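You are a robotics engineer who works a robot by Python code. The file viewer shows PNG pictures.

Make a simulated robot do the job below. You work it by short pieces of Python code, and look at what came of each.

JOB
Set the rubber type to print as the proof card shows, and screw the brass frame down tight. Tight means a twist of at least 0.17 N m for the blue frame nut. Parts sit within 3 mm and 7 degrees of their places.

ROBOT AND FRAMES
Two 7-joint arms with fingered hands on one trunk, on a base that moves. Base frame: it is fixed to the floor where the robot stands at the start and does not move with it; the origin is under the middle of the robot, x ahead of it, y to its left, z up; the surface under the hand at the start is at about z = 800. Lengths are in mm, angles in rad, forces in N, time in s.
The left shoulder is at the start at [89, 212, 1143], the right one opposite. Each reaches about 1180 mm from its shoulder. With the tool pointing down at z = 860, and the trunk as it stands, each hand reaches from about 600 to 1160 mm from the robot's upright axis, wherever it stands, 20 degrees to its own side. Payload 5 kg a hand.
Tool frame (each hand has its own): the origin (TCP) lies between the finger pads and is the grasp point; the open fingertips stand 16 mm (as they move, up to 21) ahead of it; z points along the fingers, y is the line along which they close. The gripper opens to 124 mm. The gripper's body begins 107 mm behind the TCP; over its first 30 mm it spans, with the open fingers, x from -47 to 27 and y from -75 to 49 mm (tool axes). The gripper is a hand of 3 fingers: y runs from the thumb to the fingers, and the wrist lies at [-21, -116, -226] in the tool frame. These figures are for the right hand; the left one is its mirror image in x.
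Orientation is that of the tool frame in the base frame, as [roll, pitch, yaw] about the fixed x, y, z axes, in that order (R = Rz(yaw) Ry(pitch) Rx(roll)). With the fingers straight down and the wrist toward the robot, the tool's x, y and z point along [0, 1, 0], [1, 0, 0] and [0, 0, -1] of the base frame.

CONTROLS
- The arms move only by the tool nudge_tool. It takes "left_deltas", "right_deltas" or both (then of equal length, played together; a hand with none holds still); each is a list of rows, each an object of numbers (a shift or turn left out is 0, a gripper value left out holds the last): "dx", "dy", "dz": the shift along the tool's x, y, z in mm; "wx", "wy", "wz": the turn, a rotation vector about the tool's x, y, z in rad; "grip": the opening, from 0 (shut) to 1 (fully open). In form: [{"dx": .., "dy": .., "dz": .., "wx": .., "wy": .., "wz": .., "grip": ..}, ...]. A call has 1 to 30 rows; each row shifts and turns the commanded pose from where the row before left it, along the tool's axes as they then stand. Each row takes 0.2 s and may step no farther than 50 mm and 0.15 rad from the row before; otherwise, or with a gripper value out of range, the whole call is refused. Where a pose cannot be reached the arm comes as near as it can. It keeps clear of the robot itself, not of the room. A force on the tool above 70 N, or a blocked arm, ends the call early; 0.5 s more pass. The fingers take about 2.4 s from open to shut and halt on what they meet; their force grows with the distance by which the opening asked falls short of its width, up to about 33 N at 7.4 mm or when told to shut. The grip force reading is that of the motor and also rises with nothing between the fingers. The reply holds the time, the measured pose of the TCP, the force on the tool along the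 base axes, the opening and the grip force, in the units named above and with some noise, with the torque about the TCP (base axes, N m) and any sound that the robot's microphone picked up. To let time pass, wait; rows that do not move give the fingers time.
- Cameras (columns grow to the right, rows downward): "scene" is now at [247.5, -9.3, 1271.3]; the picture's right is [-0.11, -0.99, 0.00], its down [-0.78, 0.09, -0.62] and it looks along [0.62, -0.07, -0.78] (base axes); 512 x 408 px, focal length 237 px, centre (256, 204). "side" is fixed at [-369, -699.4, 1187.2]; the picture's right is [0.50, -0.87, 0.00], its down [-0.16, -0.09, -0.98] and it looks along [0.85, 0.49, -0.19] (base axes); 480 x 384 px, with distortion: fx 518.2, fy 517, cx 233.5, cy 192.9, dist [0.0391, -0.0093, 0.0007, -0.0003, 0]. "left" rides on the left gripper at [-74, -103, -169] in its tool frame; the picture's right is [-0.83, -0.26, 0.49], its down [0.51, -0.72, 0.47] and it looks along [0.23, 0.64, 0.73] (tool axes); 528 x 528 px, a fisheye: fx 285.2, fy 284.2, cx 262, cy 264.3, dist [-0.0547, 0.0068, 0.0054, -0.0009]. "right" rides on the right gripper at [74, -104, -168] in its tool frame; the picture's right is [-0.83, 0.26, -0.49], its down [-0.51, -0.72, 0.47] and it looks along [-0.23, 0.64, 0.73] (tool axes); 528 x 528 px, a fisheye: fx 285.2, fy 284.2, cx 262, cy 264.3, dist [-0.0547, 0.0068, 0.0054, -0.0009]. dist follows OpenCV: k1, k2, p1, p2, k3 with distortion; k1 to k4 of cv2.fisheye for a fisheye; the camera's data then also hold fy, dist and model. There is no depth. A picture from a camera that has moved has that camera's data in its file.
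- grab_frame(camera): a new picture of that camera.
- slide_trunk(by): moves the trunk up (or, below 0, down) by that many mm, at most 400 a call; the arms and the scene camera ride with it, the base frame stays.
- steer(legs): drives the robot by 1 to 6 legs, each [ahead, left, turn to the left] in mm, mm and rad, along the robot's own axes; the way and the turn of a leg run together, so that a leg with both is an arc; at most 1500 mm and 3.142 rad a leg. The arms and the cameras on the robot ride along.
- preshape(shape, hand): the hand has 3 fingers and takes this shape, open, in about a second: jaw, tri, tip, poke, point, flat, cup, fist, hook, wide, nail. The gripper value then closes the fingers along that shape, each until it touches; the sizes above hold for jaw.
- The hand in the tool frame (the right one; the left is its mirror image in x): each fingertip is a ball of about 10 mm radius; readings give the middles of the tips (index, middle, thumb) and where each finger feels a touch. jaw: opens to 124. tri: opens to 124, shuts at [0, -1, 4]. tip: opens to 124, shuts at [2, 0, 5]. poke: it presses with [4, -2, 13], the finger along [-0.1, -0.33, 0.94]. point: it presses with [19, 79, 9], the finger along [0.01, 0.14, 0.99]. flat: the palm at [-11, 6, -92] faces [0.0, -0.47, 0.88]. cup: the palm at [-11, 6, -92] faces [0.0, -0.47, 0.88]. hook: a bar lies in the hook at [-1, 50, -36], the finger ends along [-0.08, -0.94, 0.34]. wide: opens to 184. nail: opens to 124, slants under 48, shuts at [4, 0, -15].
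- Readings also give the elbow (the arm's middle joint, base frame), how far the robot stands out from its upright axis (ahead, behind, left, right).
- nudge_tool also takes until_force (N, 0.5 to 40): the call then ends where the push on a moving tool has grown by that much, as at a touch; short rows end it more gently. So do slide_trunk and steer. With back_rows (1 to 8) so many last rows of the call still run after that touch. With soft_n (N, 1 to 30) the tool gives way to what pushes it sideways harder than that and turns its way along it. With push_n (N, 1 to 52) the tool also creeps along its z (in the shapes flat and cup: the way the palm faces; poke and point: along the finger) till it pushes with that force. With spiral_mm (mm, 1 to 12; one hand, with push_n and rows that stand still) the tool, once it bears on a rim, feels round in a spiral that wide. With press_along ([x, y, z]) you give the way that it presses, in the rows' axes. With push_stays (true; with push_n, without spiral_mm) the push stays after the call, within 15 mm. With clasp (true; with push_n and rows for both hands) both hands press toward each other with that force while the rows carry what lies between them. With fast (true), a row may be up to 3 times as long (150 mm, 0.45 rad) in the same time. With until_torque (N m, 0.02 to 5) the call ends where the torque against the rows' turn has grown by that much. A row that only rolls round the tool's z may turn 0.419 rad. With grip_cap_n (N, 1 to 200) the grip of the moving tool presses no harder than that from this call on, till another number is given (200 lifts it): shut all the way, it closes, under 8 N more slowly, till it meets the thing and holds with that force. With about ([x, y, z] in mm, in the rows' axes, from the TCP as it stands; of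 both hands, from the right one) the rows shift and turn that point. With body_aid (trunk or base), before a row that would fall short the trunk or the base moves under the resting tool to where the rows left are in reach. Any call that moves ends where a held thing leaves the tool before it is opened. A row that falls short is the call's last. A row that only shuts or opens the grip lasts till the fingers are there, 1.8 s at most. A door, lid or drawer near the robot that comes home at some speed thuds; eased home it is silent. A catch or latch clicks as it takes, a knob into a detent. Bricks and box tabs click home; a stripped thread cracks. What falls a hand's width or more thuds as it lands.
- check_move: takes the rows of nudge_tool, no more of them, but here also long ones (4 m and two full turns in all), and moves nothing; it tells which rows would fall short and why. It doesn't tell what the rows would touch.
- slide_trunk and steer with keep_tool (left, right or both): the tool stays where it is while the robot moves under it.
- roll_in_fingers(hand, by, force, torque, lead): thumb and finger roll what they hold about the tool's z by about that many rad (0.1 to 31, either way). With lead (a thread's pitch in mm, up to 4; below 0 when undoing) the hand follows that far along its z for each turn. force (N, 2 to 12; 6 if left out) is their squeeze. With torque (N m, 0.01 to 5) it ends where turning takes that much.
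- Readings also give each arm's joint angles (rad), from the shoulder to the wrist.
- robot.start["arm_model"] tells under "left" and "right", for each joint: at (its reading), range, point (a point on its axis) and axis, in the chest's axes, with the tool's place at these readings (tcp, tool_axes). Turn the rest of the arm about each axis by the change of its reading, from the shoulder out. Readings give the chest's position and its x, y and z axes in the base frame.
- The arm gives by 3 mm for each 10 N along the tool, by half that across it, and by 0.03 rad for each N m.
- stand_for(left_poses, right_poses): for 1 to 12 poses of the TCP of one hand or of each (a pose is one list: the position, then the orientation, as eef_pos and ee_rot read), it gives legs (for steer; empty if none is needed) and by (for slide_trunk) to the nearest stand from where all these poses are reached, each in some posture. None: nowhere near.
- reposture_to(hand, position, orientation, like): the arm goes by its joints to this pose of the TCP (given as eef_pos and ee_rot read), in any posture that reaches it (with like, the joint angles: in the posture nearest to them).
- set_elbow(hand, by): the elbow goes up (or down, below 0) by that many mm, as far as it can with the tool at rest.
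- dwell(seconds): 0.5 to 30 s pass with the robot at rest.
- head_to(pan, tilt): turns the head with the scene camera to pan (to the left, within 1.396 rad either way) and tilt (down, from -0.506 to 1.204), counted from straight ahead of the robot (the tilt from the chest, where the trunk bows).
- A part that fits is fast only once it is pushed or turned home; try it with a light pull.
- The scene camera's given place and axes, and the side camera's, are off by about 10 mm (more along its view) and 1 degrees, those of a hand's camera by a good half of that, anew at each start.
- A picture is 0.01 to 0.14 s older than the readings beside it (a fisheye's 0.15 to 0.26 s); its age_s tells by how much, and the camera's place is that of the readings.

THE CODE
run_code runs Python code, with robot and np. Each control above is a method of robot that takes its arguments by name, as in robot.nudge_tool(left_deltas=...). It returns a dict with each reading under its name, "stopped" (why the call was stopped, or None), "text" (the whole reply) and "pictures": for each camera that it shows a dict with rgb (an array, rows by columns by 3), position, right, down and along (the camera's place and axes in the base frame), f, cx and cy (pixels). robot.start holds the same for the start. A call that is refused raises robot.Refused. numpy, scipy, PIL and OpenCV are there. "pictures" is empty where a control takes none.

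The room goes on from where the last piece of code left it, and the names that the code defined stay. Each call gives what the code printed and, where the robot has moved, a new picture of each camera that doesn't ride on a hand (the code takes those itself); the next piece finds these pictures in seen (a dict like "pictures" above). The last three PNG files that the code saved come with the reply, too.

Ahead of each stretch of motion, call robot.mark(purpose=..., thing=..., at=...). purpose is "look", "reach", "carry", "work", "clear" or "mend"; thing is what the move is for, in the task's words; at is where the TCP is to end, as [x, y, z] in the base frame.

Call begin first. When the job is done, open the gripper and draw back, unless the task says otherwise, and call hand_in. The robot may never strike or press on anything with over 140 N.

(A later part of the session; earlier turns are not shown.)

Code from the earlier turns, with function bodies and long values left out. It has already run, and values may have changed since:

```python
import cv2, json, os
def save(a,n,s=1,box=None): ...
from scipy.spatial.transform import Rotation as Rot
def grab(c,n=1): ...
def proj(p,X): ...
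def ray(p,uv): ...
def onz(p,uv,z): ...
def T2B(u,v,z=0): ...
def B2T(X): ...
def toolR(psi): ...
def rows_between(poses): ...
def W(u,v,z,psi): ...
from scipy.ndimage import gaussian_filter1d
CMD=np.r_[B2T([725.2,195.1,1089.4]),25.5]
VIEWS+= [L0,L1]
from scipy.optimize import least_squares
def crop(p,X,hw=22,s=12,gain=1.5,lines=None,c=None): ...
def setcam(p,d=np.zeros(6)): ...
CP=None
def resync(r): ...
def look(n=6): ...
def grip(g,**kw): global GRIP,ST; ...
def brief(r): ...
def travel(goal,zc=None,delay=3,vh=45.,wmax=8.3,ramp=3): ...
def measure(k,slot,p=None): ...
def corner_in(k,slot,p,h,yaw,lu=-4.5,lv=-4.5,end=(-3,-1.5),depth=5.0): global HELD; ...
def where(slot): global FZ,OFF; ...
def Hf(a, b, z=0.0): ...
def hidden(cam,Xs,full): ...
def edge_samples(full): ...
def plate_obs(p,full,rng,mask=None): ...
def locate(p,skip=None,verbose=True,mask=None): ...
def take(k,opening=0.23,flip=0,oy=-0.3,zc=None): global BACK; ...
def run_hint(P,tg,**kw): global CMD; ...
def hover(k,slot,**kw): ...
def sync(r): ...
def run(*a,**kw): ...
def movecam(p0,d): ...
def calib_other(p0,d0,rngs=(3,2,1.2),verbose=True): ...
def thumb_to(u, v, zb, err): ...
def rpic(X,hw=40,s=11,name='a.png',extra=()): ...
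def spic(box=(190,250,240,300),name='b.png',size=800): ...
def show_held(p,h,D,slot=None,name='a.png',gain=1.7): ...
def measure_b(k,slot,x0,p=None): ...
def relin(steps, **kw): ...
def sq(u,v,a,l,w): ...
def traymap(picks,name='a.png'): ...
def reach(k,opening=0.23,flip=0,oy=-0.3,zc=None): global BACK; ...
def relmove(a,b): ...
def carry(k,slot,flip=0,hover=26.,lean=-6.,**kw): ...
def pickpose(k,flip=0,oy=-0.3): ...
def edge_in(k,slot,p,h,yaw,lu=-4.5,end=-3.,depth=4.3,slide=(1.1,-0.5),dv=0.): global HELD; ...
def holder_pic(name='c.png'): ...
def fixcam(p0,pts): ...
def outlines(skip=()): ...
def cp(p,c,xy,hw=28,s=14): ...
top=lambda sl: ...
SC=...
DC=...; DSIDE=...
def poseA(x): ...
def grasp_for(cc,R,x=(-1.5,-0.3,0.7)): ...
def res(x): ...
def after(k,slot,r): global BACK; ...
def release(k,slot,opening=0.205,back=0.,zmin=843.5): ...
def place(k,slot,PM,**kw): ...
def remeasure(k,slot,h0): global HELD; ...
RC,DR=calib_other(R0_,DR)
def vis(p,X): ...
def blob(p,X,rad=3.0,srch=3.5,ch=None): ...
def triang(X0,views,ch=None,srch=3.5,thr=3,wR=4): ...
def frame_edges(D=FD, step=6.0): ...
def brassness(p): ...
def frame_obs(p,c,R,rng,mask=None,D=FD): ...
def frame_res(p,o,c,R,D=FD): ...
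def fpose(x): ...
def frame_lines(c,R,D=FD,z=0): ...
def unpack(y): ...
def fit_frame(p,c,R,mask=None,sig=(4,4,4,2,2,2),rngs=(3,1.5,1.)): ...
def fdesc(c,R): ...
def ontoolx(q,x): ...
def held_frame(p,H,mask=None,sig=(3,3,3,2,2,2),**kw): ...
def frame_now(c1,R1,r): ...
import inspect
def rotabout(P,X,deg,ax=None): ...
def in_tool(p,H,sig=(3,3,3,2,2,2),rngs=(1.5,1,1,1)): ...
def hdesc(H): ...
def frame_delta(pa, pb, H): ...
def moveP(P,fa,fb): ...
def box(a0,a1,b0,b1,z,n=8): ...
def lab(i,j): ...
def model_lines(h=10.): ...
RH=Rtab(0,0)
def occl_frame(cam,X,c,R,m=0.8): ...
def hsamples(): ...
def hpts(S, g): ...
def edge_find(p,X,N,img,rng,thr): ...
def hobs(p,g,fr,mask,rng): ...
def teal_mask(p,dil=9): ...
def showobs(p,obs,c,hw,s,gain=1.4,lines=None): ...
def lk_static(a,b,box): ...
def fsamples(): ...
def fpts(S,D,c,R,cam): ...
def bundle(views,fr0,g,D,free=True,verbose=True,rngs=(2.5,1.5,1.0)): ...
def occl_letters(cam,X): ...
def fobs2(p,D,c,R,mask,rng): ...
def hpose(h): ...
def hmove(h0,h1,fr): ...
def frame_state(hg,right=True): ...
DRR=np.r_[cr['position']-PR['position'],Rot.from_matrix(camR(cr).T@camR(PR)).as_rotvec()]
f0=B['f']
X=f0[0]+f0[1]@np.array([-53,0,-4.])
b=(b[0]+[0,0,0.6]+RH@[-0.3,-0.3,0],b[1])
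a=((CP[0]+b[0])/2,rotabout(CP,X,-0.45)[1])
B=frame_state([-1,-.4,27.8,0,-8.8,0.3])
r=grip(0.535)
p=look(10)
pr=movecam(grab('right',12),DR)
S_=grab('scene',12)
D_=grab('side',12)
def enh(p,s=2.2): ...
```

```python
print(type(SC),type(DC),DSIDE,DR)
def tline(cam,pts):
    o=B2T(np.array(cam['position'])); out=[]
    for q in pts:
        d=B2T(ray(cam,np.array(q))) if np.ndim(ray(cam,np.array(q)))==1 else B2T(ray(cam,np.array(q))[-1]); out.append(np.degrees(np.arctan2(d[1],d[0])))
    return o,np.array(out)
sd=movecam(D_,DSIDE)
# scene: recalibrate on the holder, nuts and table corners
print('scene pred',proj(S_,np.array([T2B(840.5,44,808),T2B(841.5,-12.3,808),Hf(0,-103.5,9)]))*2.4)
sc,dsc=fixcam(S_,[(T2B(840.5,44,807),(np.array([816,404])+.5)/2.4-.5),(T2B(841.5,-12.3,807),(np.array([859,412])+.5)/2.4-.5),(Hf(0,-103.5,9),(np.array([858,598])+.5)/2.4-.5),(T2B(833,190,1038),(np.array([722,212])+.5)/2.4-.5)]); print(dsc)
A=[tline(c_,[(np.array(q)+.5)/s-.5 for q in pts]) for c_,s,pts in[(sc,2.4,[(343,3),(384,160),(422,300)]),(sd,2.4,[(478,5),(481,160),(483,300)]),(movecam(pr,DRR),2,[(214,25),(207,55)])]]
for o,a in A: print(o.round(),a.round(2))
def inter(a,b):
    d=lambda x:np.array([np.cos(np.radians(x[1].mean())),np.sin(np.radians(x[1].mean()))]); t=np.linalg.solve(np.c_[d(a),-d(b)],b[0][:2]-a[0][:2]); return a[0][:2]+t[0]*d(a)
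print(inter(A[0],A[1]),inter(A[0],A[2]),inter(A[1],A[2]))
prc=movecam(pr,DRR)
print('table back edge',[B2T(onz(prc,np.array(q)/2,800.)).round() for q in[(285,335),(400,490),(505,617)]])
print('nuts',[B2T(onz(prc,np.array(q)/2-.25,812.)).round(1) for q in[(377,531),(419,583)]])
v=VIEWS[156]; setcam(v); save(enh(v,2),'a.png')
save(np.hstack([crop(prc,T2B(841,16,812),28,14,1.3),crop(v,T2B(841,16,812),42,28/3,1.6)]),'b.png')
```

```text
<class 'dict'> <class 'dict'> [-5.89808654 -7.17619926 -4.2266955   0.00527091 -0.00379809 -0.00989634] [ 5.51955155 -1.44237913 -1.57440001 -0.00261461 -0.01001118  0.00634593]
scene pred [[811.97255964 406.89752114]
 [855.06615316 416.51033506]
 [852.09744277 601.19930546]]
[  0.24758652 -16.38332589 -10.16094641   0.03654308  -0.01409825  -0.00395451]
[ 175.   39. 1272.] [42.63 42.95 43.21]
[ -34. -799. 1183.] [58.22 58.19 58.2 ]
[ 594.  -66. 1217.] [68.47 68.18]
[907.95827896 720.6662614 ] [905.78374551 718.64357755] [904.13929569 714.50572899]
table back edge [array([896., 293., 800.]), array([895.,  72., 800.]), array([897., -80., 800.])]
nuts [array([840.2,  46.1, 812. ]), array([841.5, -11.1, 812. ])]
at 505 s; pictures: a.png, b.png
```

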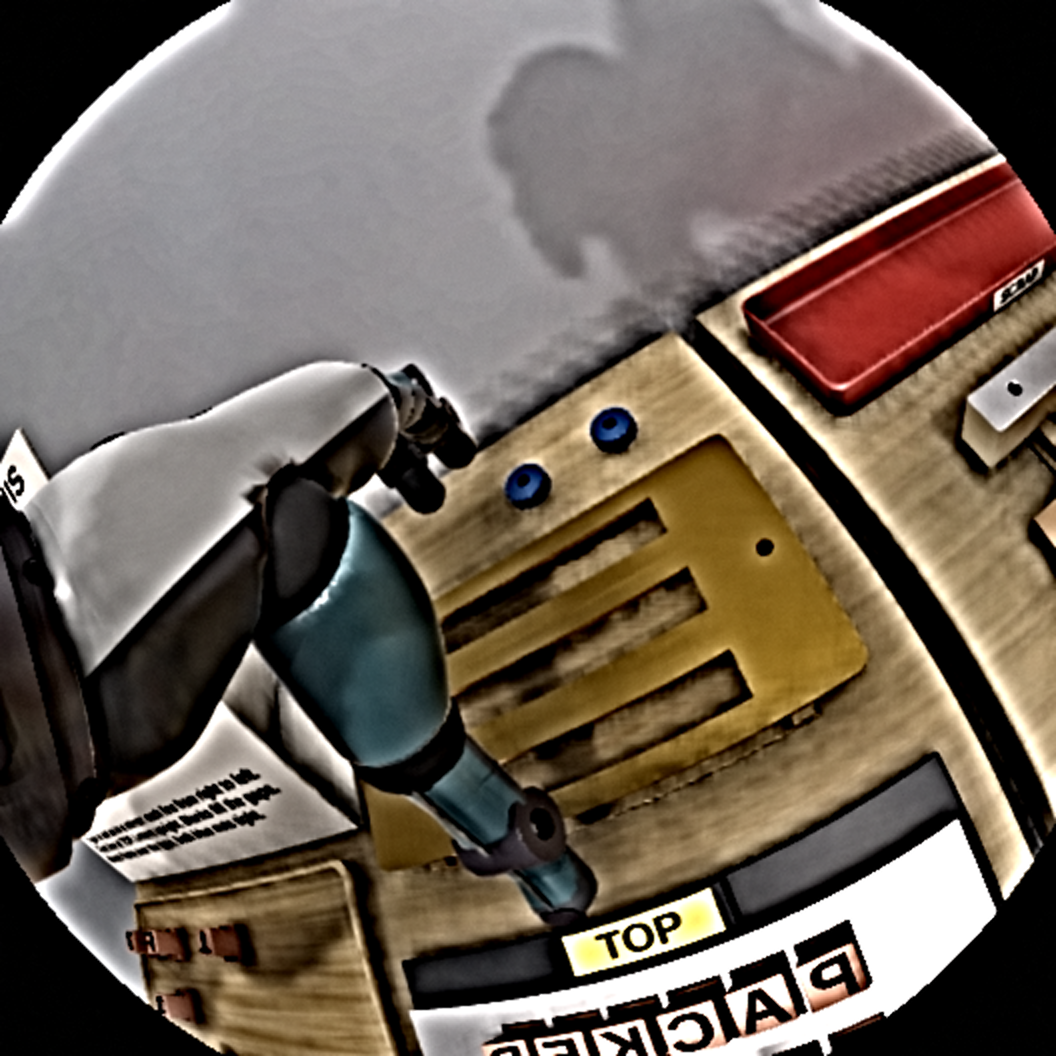

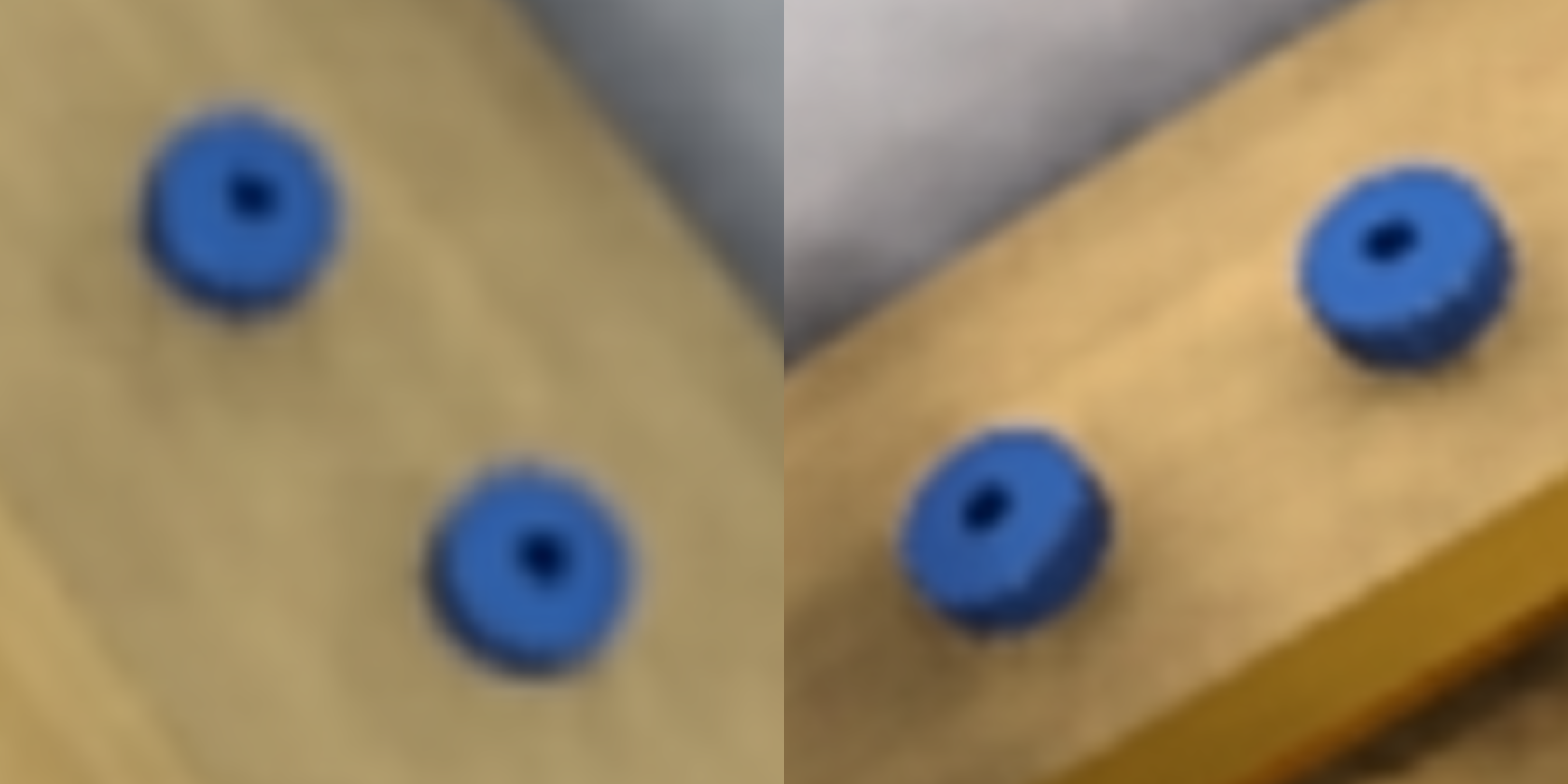

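```python
from scipy.spatial.transform import Slerp
def blend(A,Bq,ss,sr=None,dz=None):
    sl=Slerp([0,1],Rot.from_matrix([A[1],Bq[1]])); sr=ss if sr is None else sr
    out=[A]
    for k,(s,t) in enumerate(zip(ss,sr)):
        x=A[0]+(Bq[0]-A[0])*s
        if dz is not None: x[2]=A[0][2]+dz[k]
        out.append((x,sl(t).as_matrix()))
    return out
NUT={'L':np.array([840.5,44.5]),'R':np.array([841.5,-12.])}
goal=W(545,61,886,-4)
dzt=886-CP[0][2]
path=blend(CP,goal,[0,.03,.2,.55,.87,1],[0,.1,.35,.65,.9,1],dzt*np.array([.12,.38,.66,.87,.97,1]))
for P_ in path: print([round(float((P_[0]+P_[1]@t)[2])) for t in([-9,58,15],[16,58,16],[-2,-60,14])],end=' ')
robot.mark(purpose='clear',thing='brass frame',at=goal[0].tolist())
r=run(path,None)
robot.mark(purpose='reach',thing='blue frame nut',at=T2B(*NUT['L'],830).tolist())
r=robot.preshape(shape='nail',hand='left'); ST=r; GRIP=1.
print(brief(r),r['left_fingertips'])
p=look(8); setcam(p); save(np.clip(p['f32']*1.3,0,255).astype(np.uint8),'a.png',2)
holder_pic('b.png')
pth=travel([NUT['L'][0]-6,NUT['L'][1],846,-20],zc=886,delay=0)
print(robot.check_move(left_deltas=rows_between([CP]+[W(*w) for w in pth[1:]]+[W(*NUT['L'],805,-20),W(*NUT['R'],805,-20),W(*NUT['R'],880,-20)]))['text'])
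```

```text
[846, 847, 821] [850, 852, 826] [859, 860, 837] [866, 867, 851] [870, 870, 862] [871, 870, 870] [871, 870, 872] t 506.4 meas [544.6  59.2 885. ] psi -3.7 tilt [-0.7 -0.1] | cmd [545.  61. 886.  -4.] | F [-0.3 -0.3  0.8] gap 98.9 gf 0.1 elbow [ 282.  500. 1163.] stop  {}
t 507.3 meas [544.6  59.4 885. ] psi -3.7 tilt [-0.7 -0.1] | cmd [545.   61.  886.   -3.7] | F [-0.8 -0.2 -0.4] gap 116.8 gf 0.0 elbow [ 281.  503. 1161.] stop  [[0.1, 69.7, 2.5], [11.6, -3.3, -52.9], [-0.1, -71.3, 1.7]]
every row is in reach
left fingertips at the last pose, as now bent (base frame): [[803.0, -424.0, 876.0], [761.0, -363.0, 936.0], [704.0, -323.0, 878.0]]
at 520 s; pictures: scene, side, a.png, b.png
```

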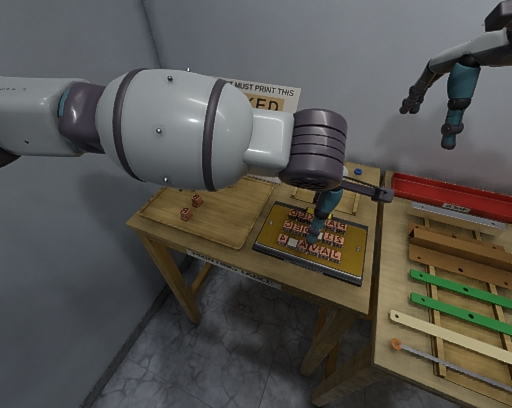

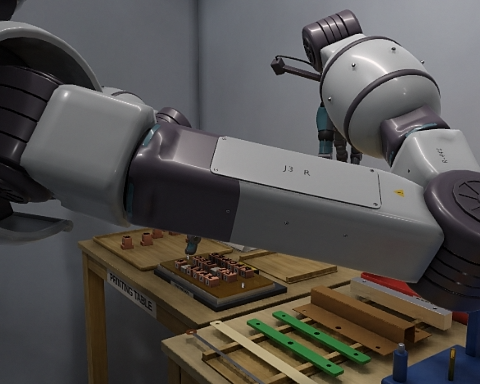

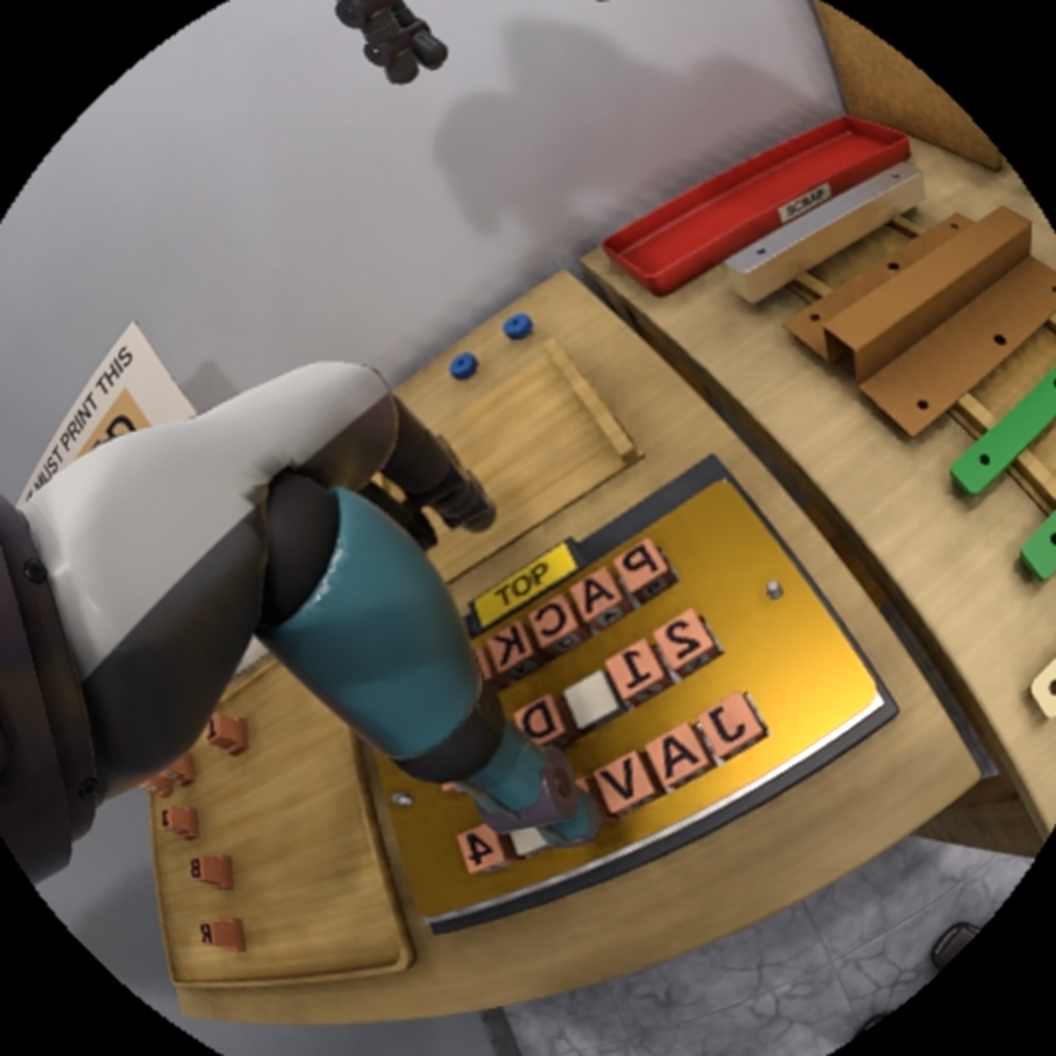

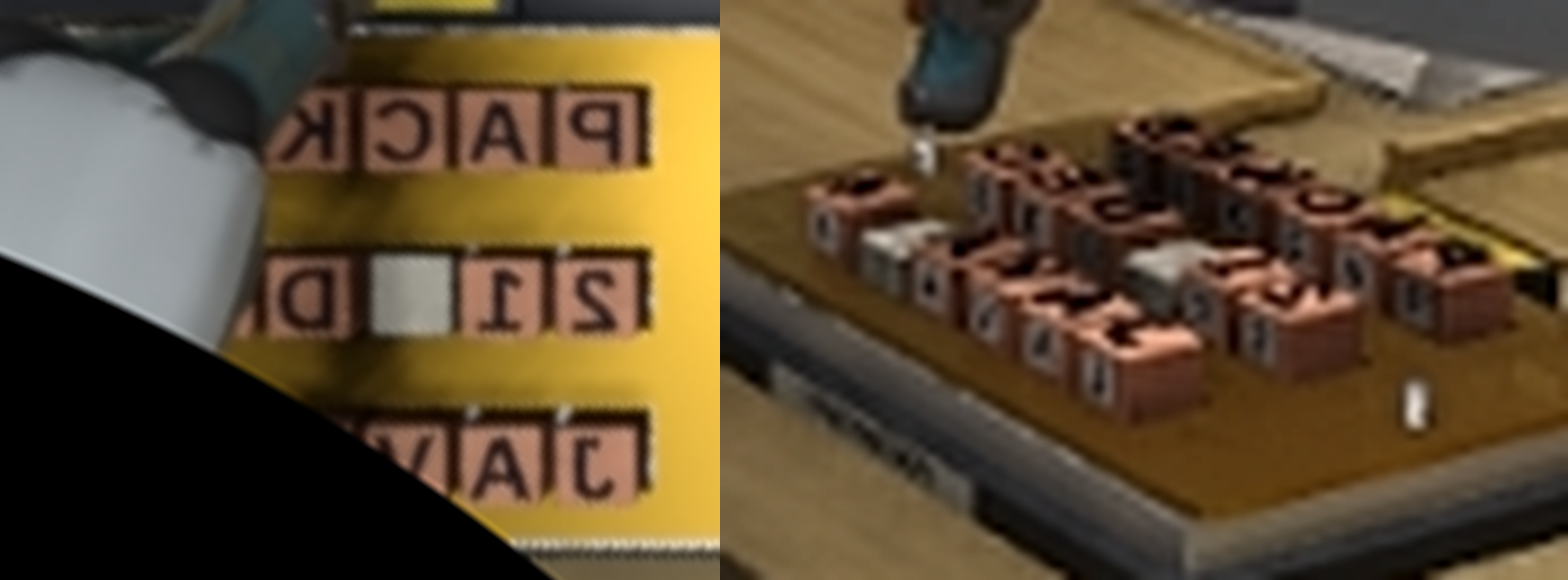

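```python
sync(robot.grab_frame(camera='left')) if 0 else None
pth=travel([NUT['L'][0]-14,NUT['L'][1]+2,832,-20],zc=886,delay=0,vh=40)
print(np.round(pth))
robot.mark(purpose='reach',thing='blue frame nut',at=T2B(*pth[-1][:3]).tolist())
r=run([CP]+[np.array(w) for w in pth[1:]],{0:0.29},grip_cap_n=5)
print(r['left_fingertips'])
p=look(8); setcam(p); pr=movecam(movecam(grab('right',10),DR),DRR)
save(crop(p,None,130,4,1.4,None,c=(250,290)),'a.png')
save(crop(pr,T2B(850,40,860),75,7,1.4,[[T2B(906,v,z) for v in(-40,0,40,80,120)] for z in(800,850,900)]),'b.png')
```

```text
[[545.  61. 886.  -4.]
 [551.  61. 872.  -4.]
 [568.  60. 872.  -5.]
 [598.  58. 872.  -7.]
 [633.  56. 872.  -9.]
 [668.  55. 872. -11.]
 [703.  53. 872. -13.]
 [739.  51. 872. -15.]
 [774.  49. 862. -17.]
 [803.  48. 852. -19.]
 [821.  47. 842. -20.]
 [826.  46. 835. -20.]
 [826.  46. 832. -20.]]
t 523.6 meas [827.3  45.8 832.8] psi -20.0 tilt [ 0.2 -0. ] | cmd [826.5  46.5 832.  -20. ] | F [0.1 0.5 0.3] gap 35.5 gf 0.0 elbow [ 368.  359. 1113.] stop  {}
[[-4.2, 27.5, -14.1], [12.8, -4.3, -56.8], [-3.2, -29.0, -16.1]]
at 524 s; pictures: scene, side, a.png, b.png
```

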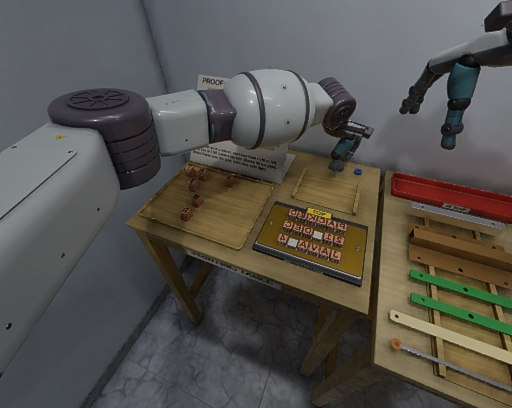

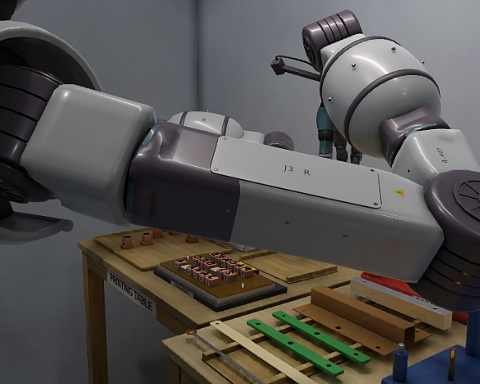

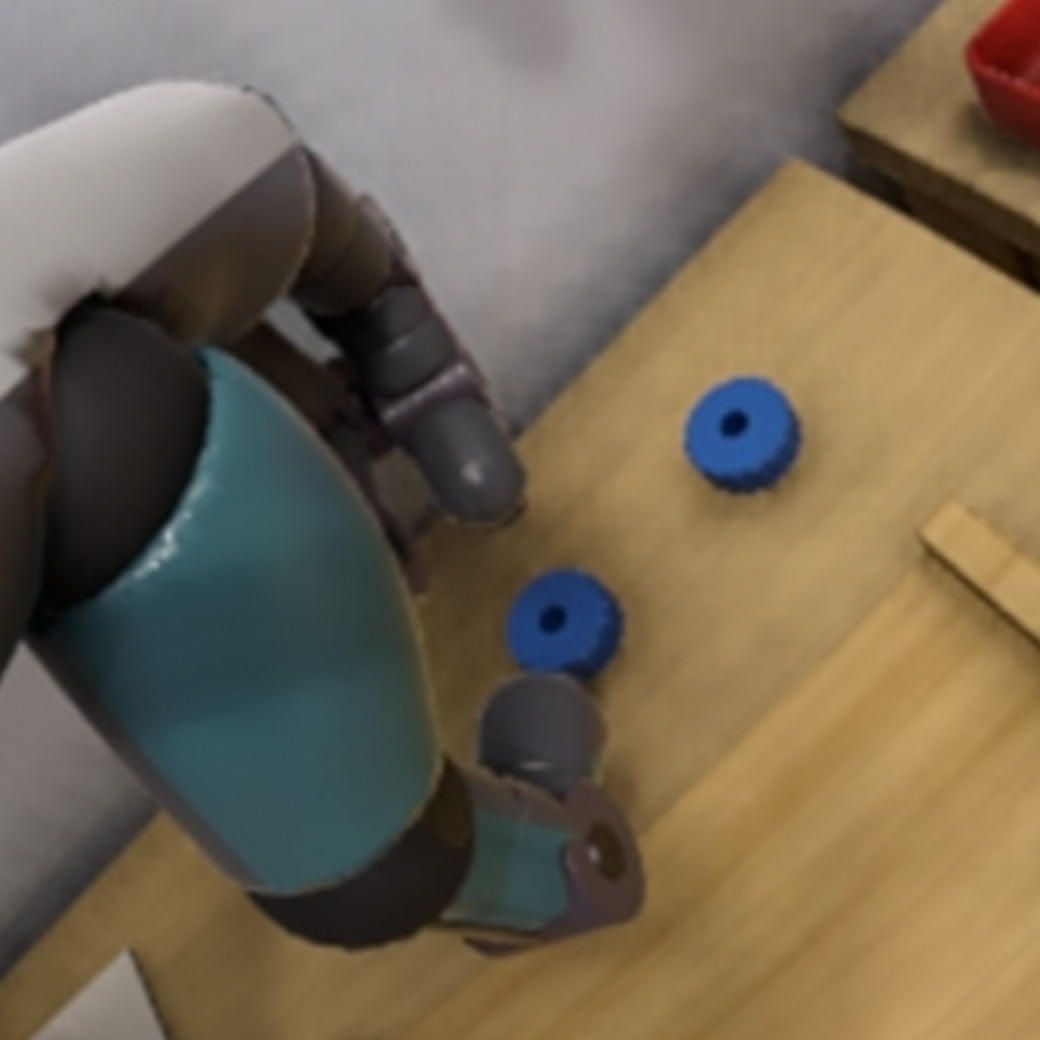

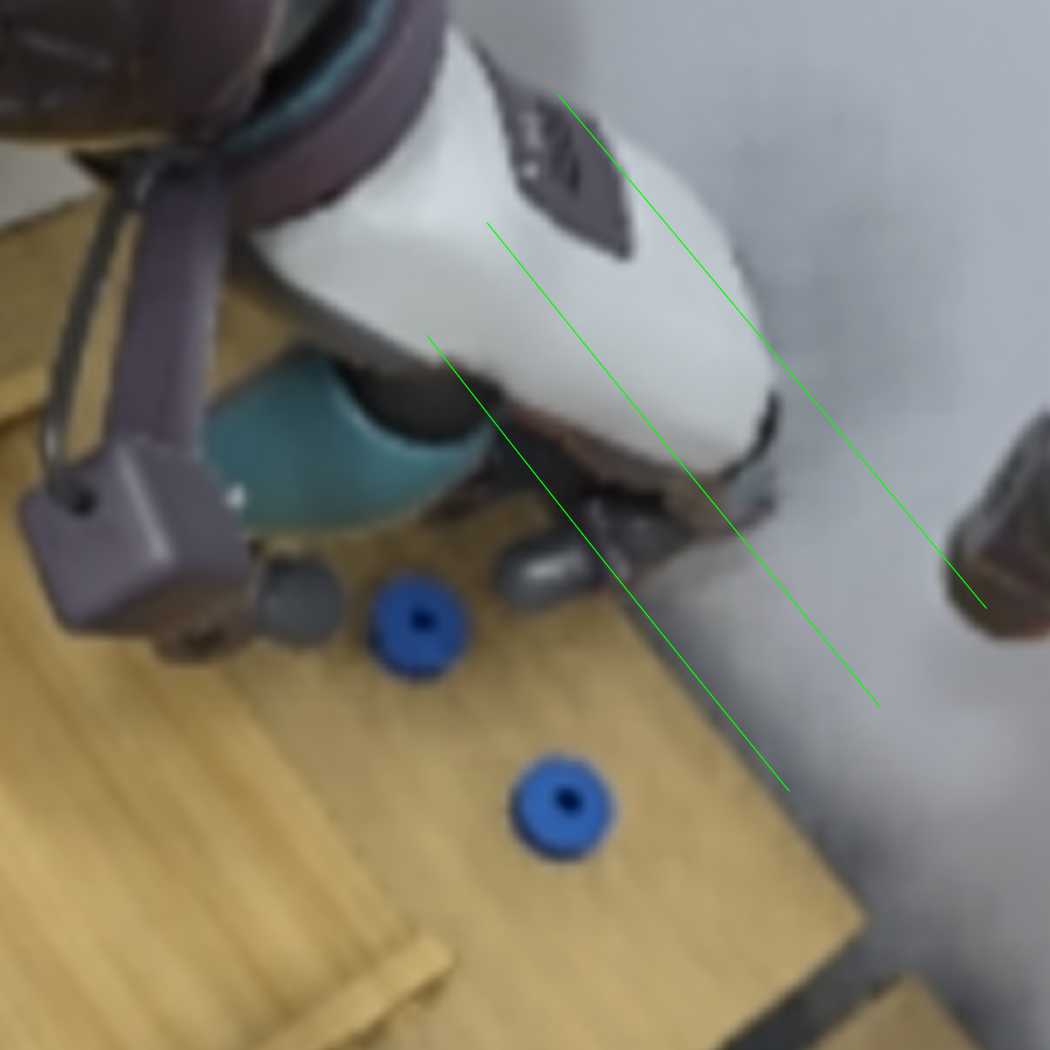

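```python
def tri2(obs):
    A=np.zeros((3,3)); b=np.zeros(3)
    for c,q in obs:
        d=onz(c,np.array(q,float),0.)-c['position']; d/=np.linalg.norm(d); M=np.eye(3)-np.outer(d,d); A+=M; b+=M@c['position']
    X=np.linalg.solve(A,b); return X,[float(np.linalg.norm(proj(c,X)-q).round(2)) for c,q in obs]
def blue(p):
    f=p['f32'].astype(np.float32); return (f[...,2]-f[...,0])
def nut_obs(p,X,ax=np.array([0,0,1.]),r=12.,h=12.,rng=4,excl=None):
    # outline points of the blue body and the bore's dark spot; X: centre of the top face
    img=blue(p); q0=proj(p,X-ax*h/2); out=[]
    e1=np.cross(ax,[1,0,0.]); e1/=np.linalg.norm(e1); e2=np.cross(ax,e1); a=np.linspace(0,2*np.pi,72,endpoint=False); ring=r*(np.cos(a)[:,None]*e1+np.sin(a)[:,None]*e2)
    Q=proj(p,np.r_[X+ring,X+ring-ax*h])-q0
    for t in np.linspace(0,2*np.pi,48,endpoint=False):
        n=np.array([np.cos(t),np.sin(t)]); k=(Q@n).argmax(); c=q0+Q[k]; ts=np.arange(-rng-1.5,rng+1.51,.125); G=(c+ts[:,None]*n).astype(np.float32)
        pr_=cv2.remap(img,G[None,:,0],G[None,:,1],cv2.INTER_CUBIC)[0]; g=-np.gradient(gaussian_filter1d(pr_,3))*8; i=12+g[12:-12].argmax()
        if 12<i<len(ts)-13 and g[i]>8 and pr_[i-12]>12 and (excl is None or excl(pr_[min(i+14,len(ts)-1)])):
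            w=np.clip(g[i-8:i+9]-.5*g[i],0,None); out.append(np.r_[c+n*(w*ts[i-8:i+9]).sum()/w.sum(),n])
    b,s=blob(p,X,rad=5,srch=rng+1,ch=2)
    return np.array(out),b
def nut_res(p,o,X,ax=np.array([0,0,1.]),r=12.,h=12.,wb=3):
    e1=np.cross(ax,[1,0,0.]); e1/=np.linalg.norm(e1); e2=np.cross(ax,e1); a=np.linspace(0,2*np.pi,120,endpoint=False); ring=r*(np.cos(a)[:,None]*e1+np.sin(a)[:,None]*e2)
    Q=proj(p,np.r_[X+ring,X+ring-ax*h]); E,b=o
    return np.r_[(Q@E[:,2:].T).max(0)-(E[:,:2]*E[:,2:]).sum(1),wb*(proj(p,X)-b)]
wood=lambda v:v<-12
Vn=[p,pr]+[VIEWS[i] for i in(156,162)]
for v in Vn[2:]: setcam(v)
x=np.r_[NUT['L'],NUT['R'],812,12,12,np.zeros(3*len(Vn))]
for rng in(4,2,1.2):
    camn=lambda k,x:movecam(Vn[k],np.r_[x[7+3*k:10+3*k],0,0,0]); XN=lambda j,x:T2B(x[2*j],x[2*j+1],x[4])
    O_=[[nut_obs(camn(k,x),XN(j,x),r=x[5],h=x[6],rng=rng,excl=wood) for j in(0,1)] for k in range(len(Vn))]
    use=[(k,j) for k in range(len(Vn)) for j in(0,1) if (k,j)!=(3,0)]
    s=least_squares(lambda x:np.r_[np.concatenate([nut_res(camn(k,x),O_[k][j],XN(j,x),r=x[5],h=x[6]) for k,j in use])/.3,x[7:]/1.2,(x[4]-x[6]-800)/.7],x,loss='soft_l1'); x=s.x
print(x[:7].round(2),[B2T(x[7+3*k:10+3*k]).round(1) for k in range(len(Vn))],np.median(np.abs(s.fun))*.3)
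NR,NH=x[5],x[6]; pc=camn(0,x); pt,Rt=p['tool']; pt=pt+x[7:10]
print('nutL in tool',(Rt.T@(XN(0,x)-pt)).round(1),'true tool',B2T(pt).round(1)); NUT={'L':x[:2].copy(),'R':x[2:4].copy()}; ZN=x[4]
qr=proj(pr,T2B(850,40,860))
for ql,q2,nm in[((372,210),(752,497),'PIP side'),((478,478),(545,572),'index tip'),((540,735),(298,600),'thumb tip'),((604,850),(203,637),'thumb IP')]:
    X,e=tri2([(pc,np.array(ql)/4-130+[250,290]),(camn(1,x),np.array(q2)/7-75+qr)]); print(nm,(Rt.T@(X-pt)).round(1),B2T(X).round(1),e)
save(showobs(pc,[(O_[0][0][0][:,:2],(0,255,0)),(O_[0][1][0][:,:2],(0,255,0)),([O_[0][0][1],O_[0][1][1]],(255,0,0))],np.array([275,290]),60,8),'a.png')
```

```text
[843.36  43.86 844.54 -13.08 809.4   11.59   9.42] [array([ 0.7, -0.4,  1.6]), array([-0.4, -2.6, -0.6]), array([-0.1,  1.1, -0.9]), array([-0.3,  1. ,  0.4])] 0.15785913814909236
nutL in tool [ 3.6 15.5 24.7] true tool [827.5  45.8 834. ]
PIP side [-16.4  64.5 -53.2] [882.4   8.3 887.4] [1.44, 0.71]
index tip [-0.7 38.2 -1. ] [863.2  32.1 835.1] [0.29, 0.14]
thumb tip [-13.4 -37.6 -32. ] [787.5  46.1 865.9] [1.2, 0.48]
thumb IP [-15.  -57.  -25.4] [768.8  51.2 859.2] [2.57, 1.02]
at 524 s; pictures: a.png
```

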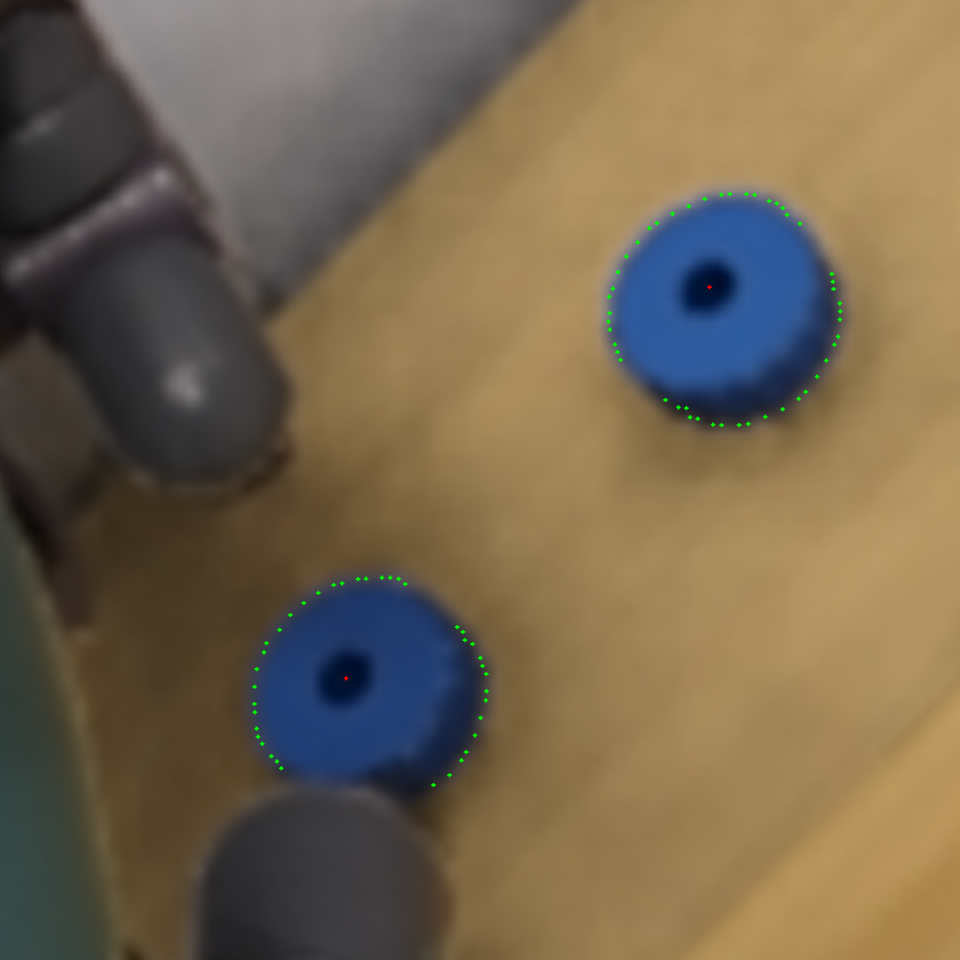

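```python
def nut_tcp(n,psi,y=3.3,x=-3.7):
    return NUT[n]-B2T(toolR(psi)@[x,y,0])[:2]
off=CMD[:3]-B2T(pt); print('cmd-true',off.round(1))
t=nut_tcp('L',-25)+off[:2]*.7; print(t)
a=CMD.copy(); g=np.r_[t,792,-25.]
path=[CP]+[np.r_[a[:2]+(g[:2]-a[:2])*s,z,a[3]+(g[3]-a[3])*s] for s,z in[(.35,830),(.75,826),(1,821),(1,816),(1,811),(1,806),(1,801),(1,797),(1,794),(1,791)]]
robot.mark(purpose='reach',thing='blue frame nut',at=T2B(t[0],t[1],795).tolist())
r=run(path,{0:0.325},until_force=2.5)
print(r['left_fingertips'],r.get('left_touch'))
def nut_in_hand(p,Xg,ax=np.array([0,0,1.]),rngs=(5,2,1.2),sz=1.5,show=True,excl=None):
    X=np.array(Xg,float)
    for rng in rngs:
        o=nut_obs(p,X,ax,NR,NH,rng,excl)
        s=least_squares(lambda Y:np.r_[nut_res(p,o,Y,ax,NR,NH)/.3,(Y[2]-Xg[2])/sz*3],X,loss='soft_l1'); X=s.x
    pt,Rt=p['tool']; print('nut top',B2T(X).round(1),'in tool',(Rt.T@(X-pt)).round(1),len(o[0]),'pts, fit %.2f'%(np.median(np.abs(s.fun))*.3))
    if show:
        tips=[proj(p,pt+Rt@np.array(t_)) for t_ in p['st']['left_fingertips'][::2]]
        save(showobs(p,[(o[0][:,:2],(0,255,0)),([o[1]],(255,0,0)),(tips,(255,255,0))],proj(p,X),55,9,1.7),'a.png')
    return X
p=look(8); setcam(p); X=nut_in_hand(p,T2B(*NUT['L'],ZN),excl=wood)
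pr=movecam(movecam(grab('right',10),DR),DRR); save(crop(pr,T2B(850,40,840),60,8,1.4),'b.png')
```

```text
cmd-true [-1.   0.7 -2. ]
[841.20228544  49.10754264]
t 526.4 meas [841.4  46.9 795.6] psi -25.0 tilt [ 0.1 -0.1] | cmd [841.2  49.1 795.6 -25. ] | F [-0.5 -0.3  0.1] gap 40.5 gf 0.0 elbow [ 371.  346. 1086.] stop stopped in row 10 (left hand): the force on the tool changed by as much as  {'left_touch': [[-8.4, 25.2, -3.8], None, None]}
[[-4.5, 29.7, -14.7], [12.8, -4.3, -56.8], [-3.3, -30.7, -16.2]] [[-8.4, 25.2, -3.8], None, None]
nut top [840.6  43.2 812.7] in tool [ -4.6   1.5 -17.1] 30 pts, fit 0.18
at 526 s; pictures: scene, side, a.png, b.png
```

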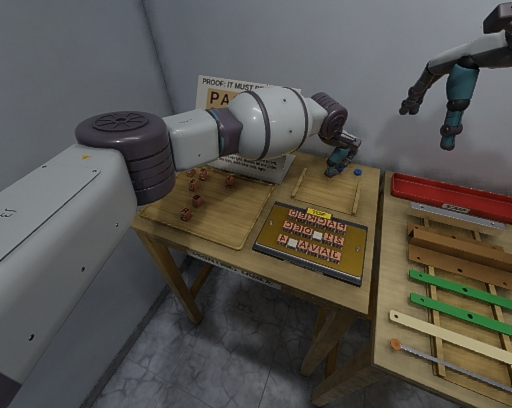

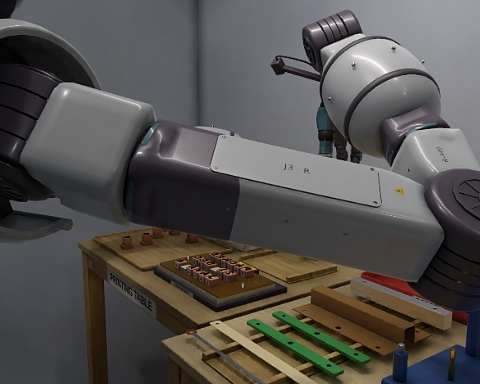

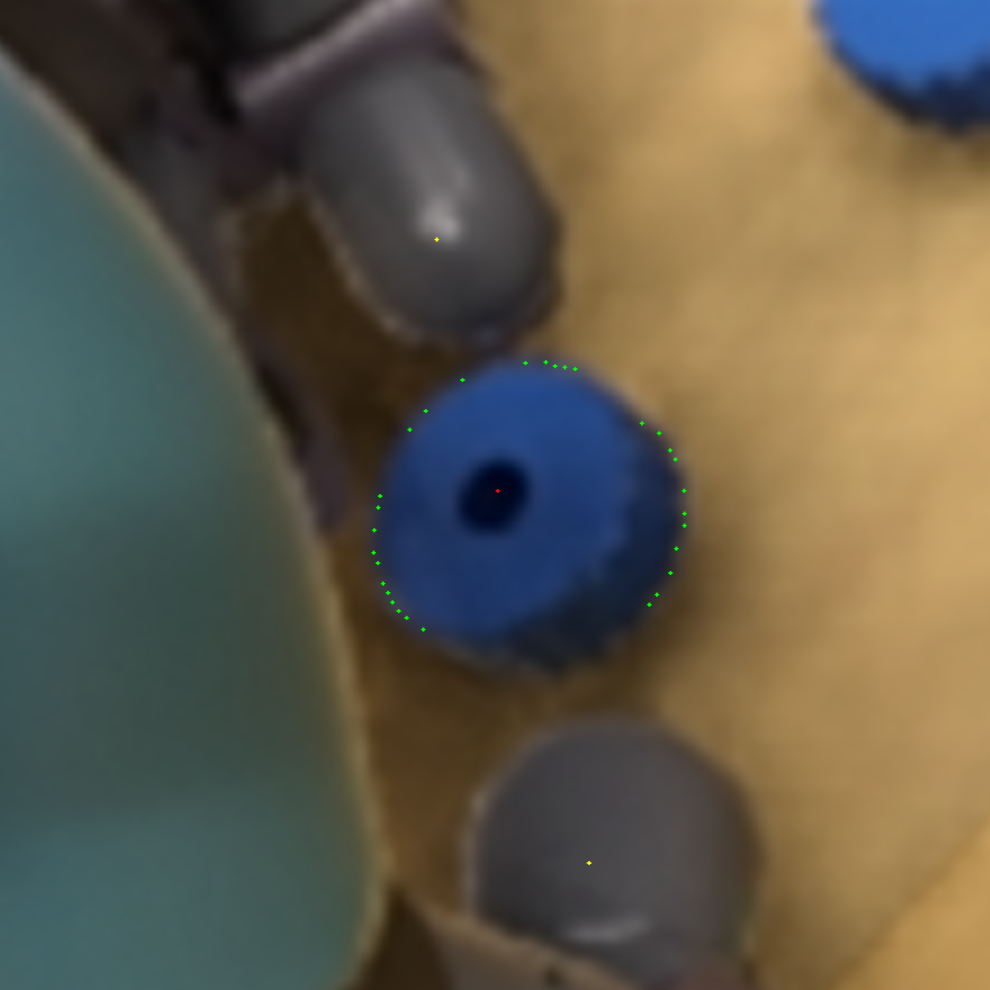

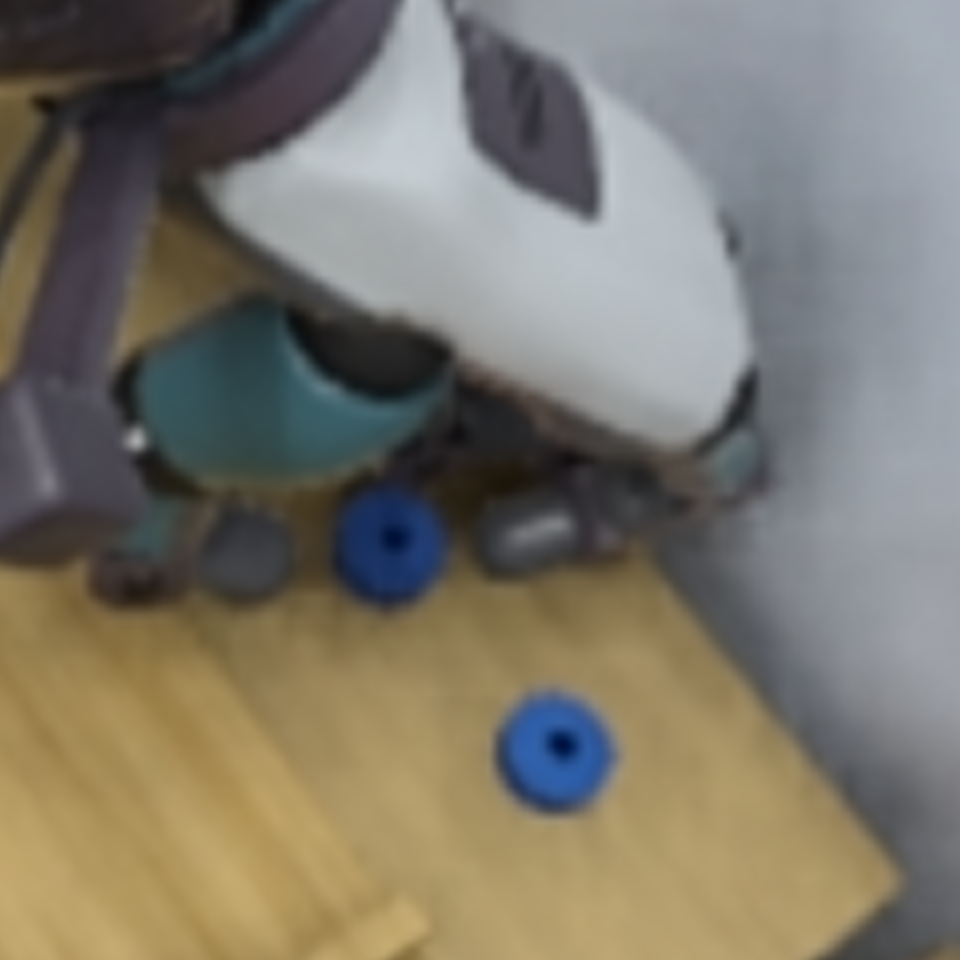

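```python
robot.mark(purpose='reach',thing='blue frame nut',at=CP[0].tolist())
r=robot.nudge_tool(left_deltas=[dict(grip=0.0)],push_n=3,grip_cap_n=5); ST=r; GRIP=0.; resync(r)
print(brief(r)); print(r['left_fingertips'],r.get('left_touch'))
p=look(8); setcam(p); X=nut_in_hand(p,T2B(*NUT['L'],ZN),excl=wood)
pr=movecam(movecam(grab('right',10),DR),DRR); save(crop(pr,T2B(843,44,810),35,14,1.5),'b.png')
```

```text
t 528.5 meas [841.8  46.5 793.7] psi -25.0 tilt [ 0.1 -0.1] | cmd [841.8  46.5 793.7 -25. ] | F [-0.7 -0.1  3.1] gap 19.8 gf 5.1 elbow [ 368.  341. 1082.] stop 
[[-4.0, 17.9, -15.1], [13.2, -3.6, -66.9], [-2.6, -22.1, -16.8]] [[-6.4, 10.8, -11.7], None, [-1.7, -13.9, -16.7]]
nut top [838.2  43.2 812.3] in tool [ -4.5  -1.7 -18.6] 17 pts, fit 0.19
at 529 s; pictures: scene, side, a.png, b.png
```

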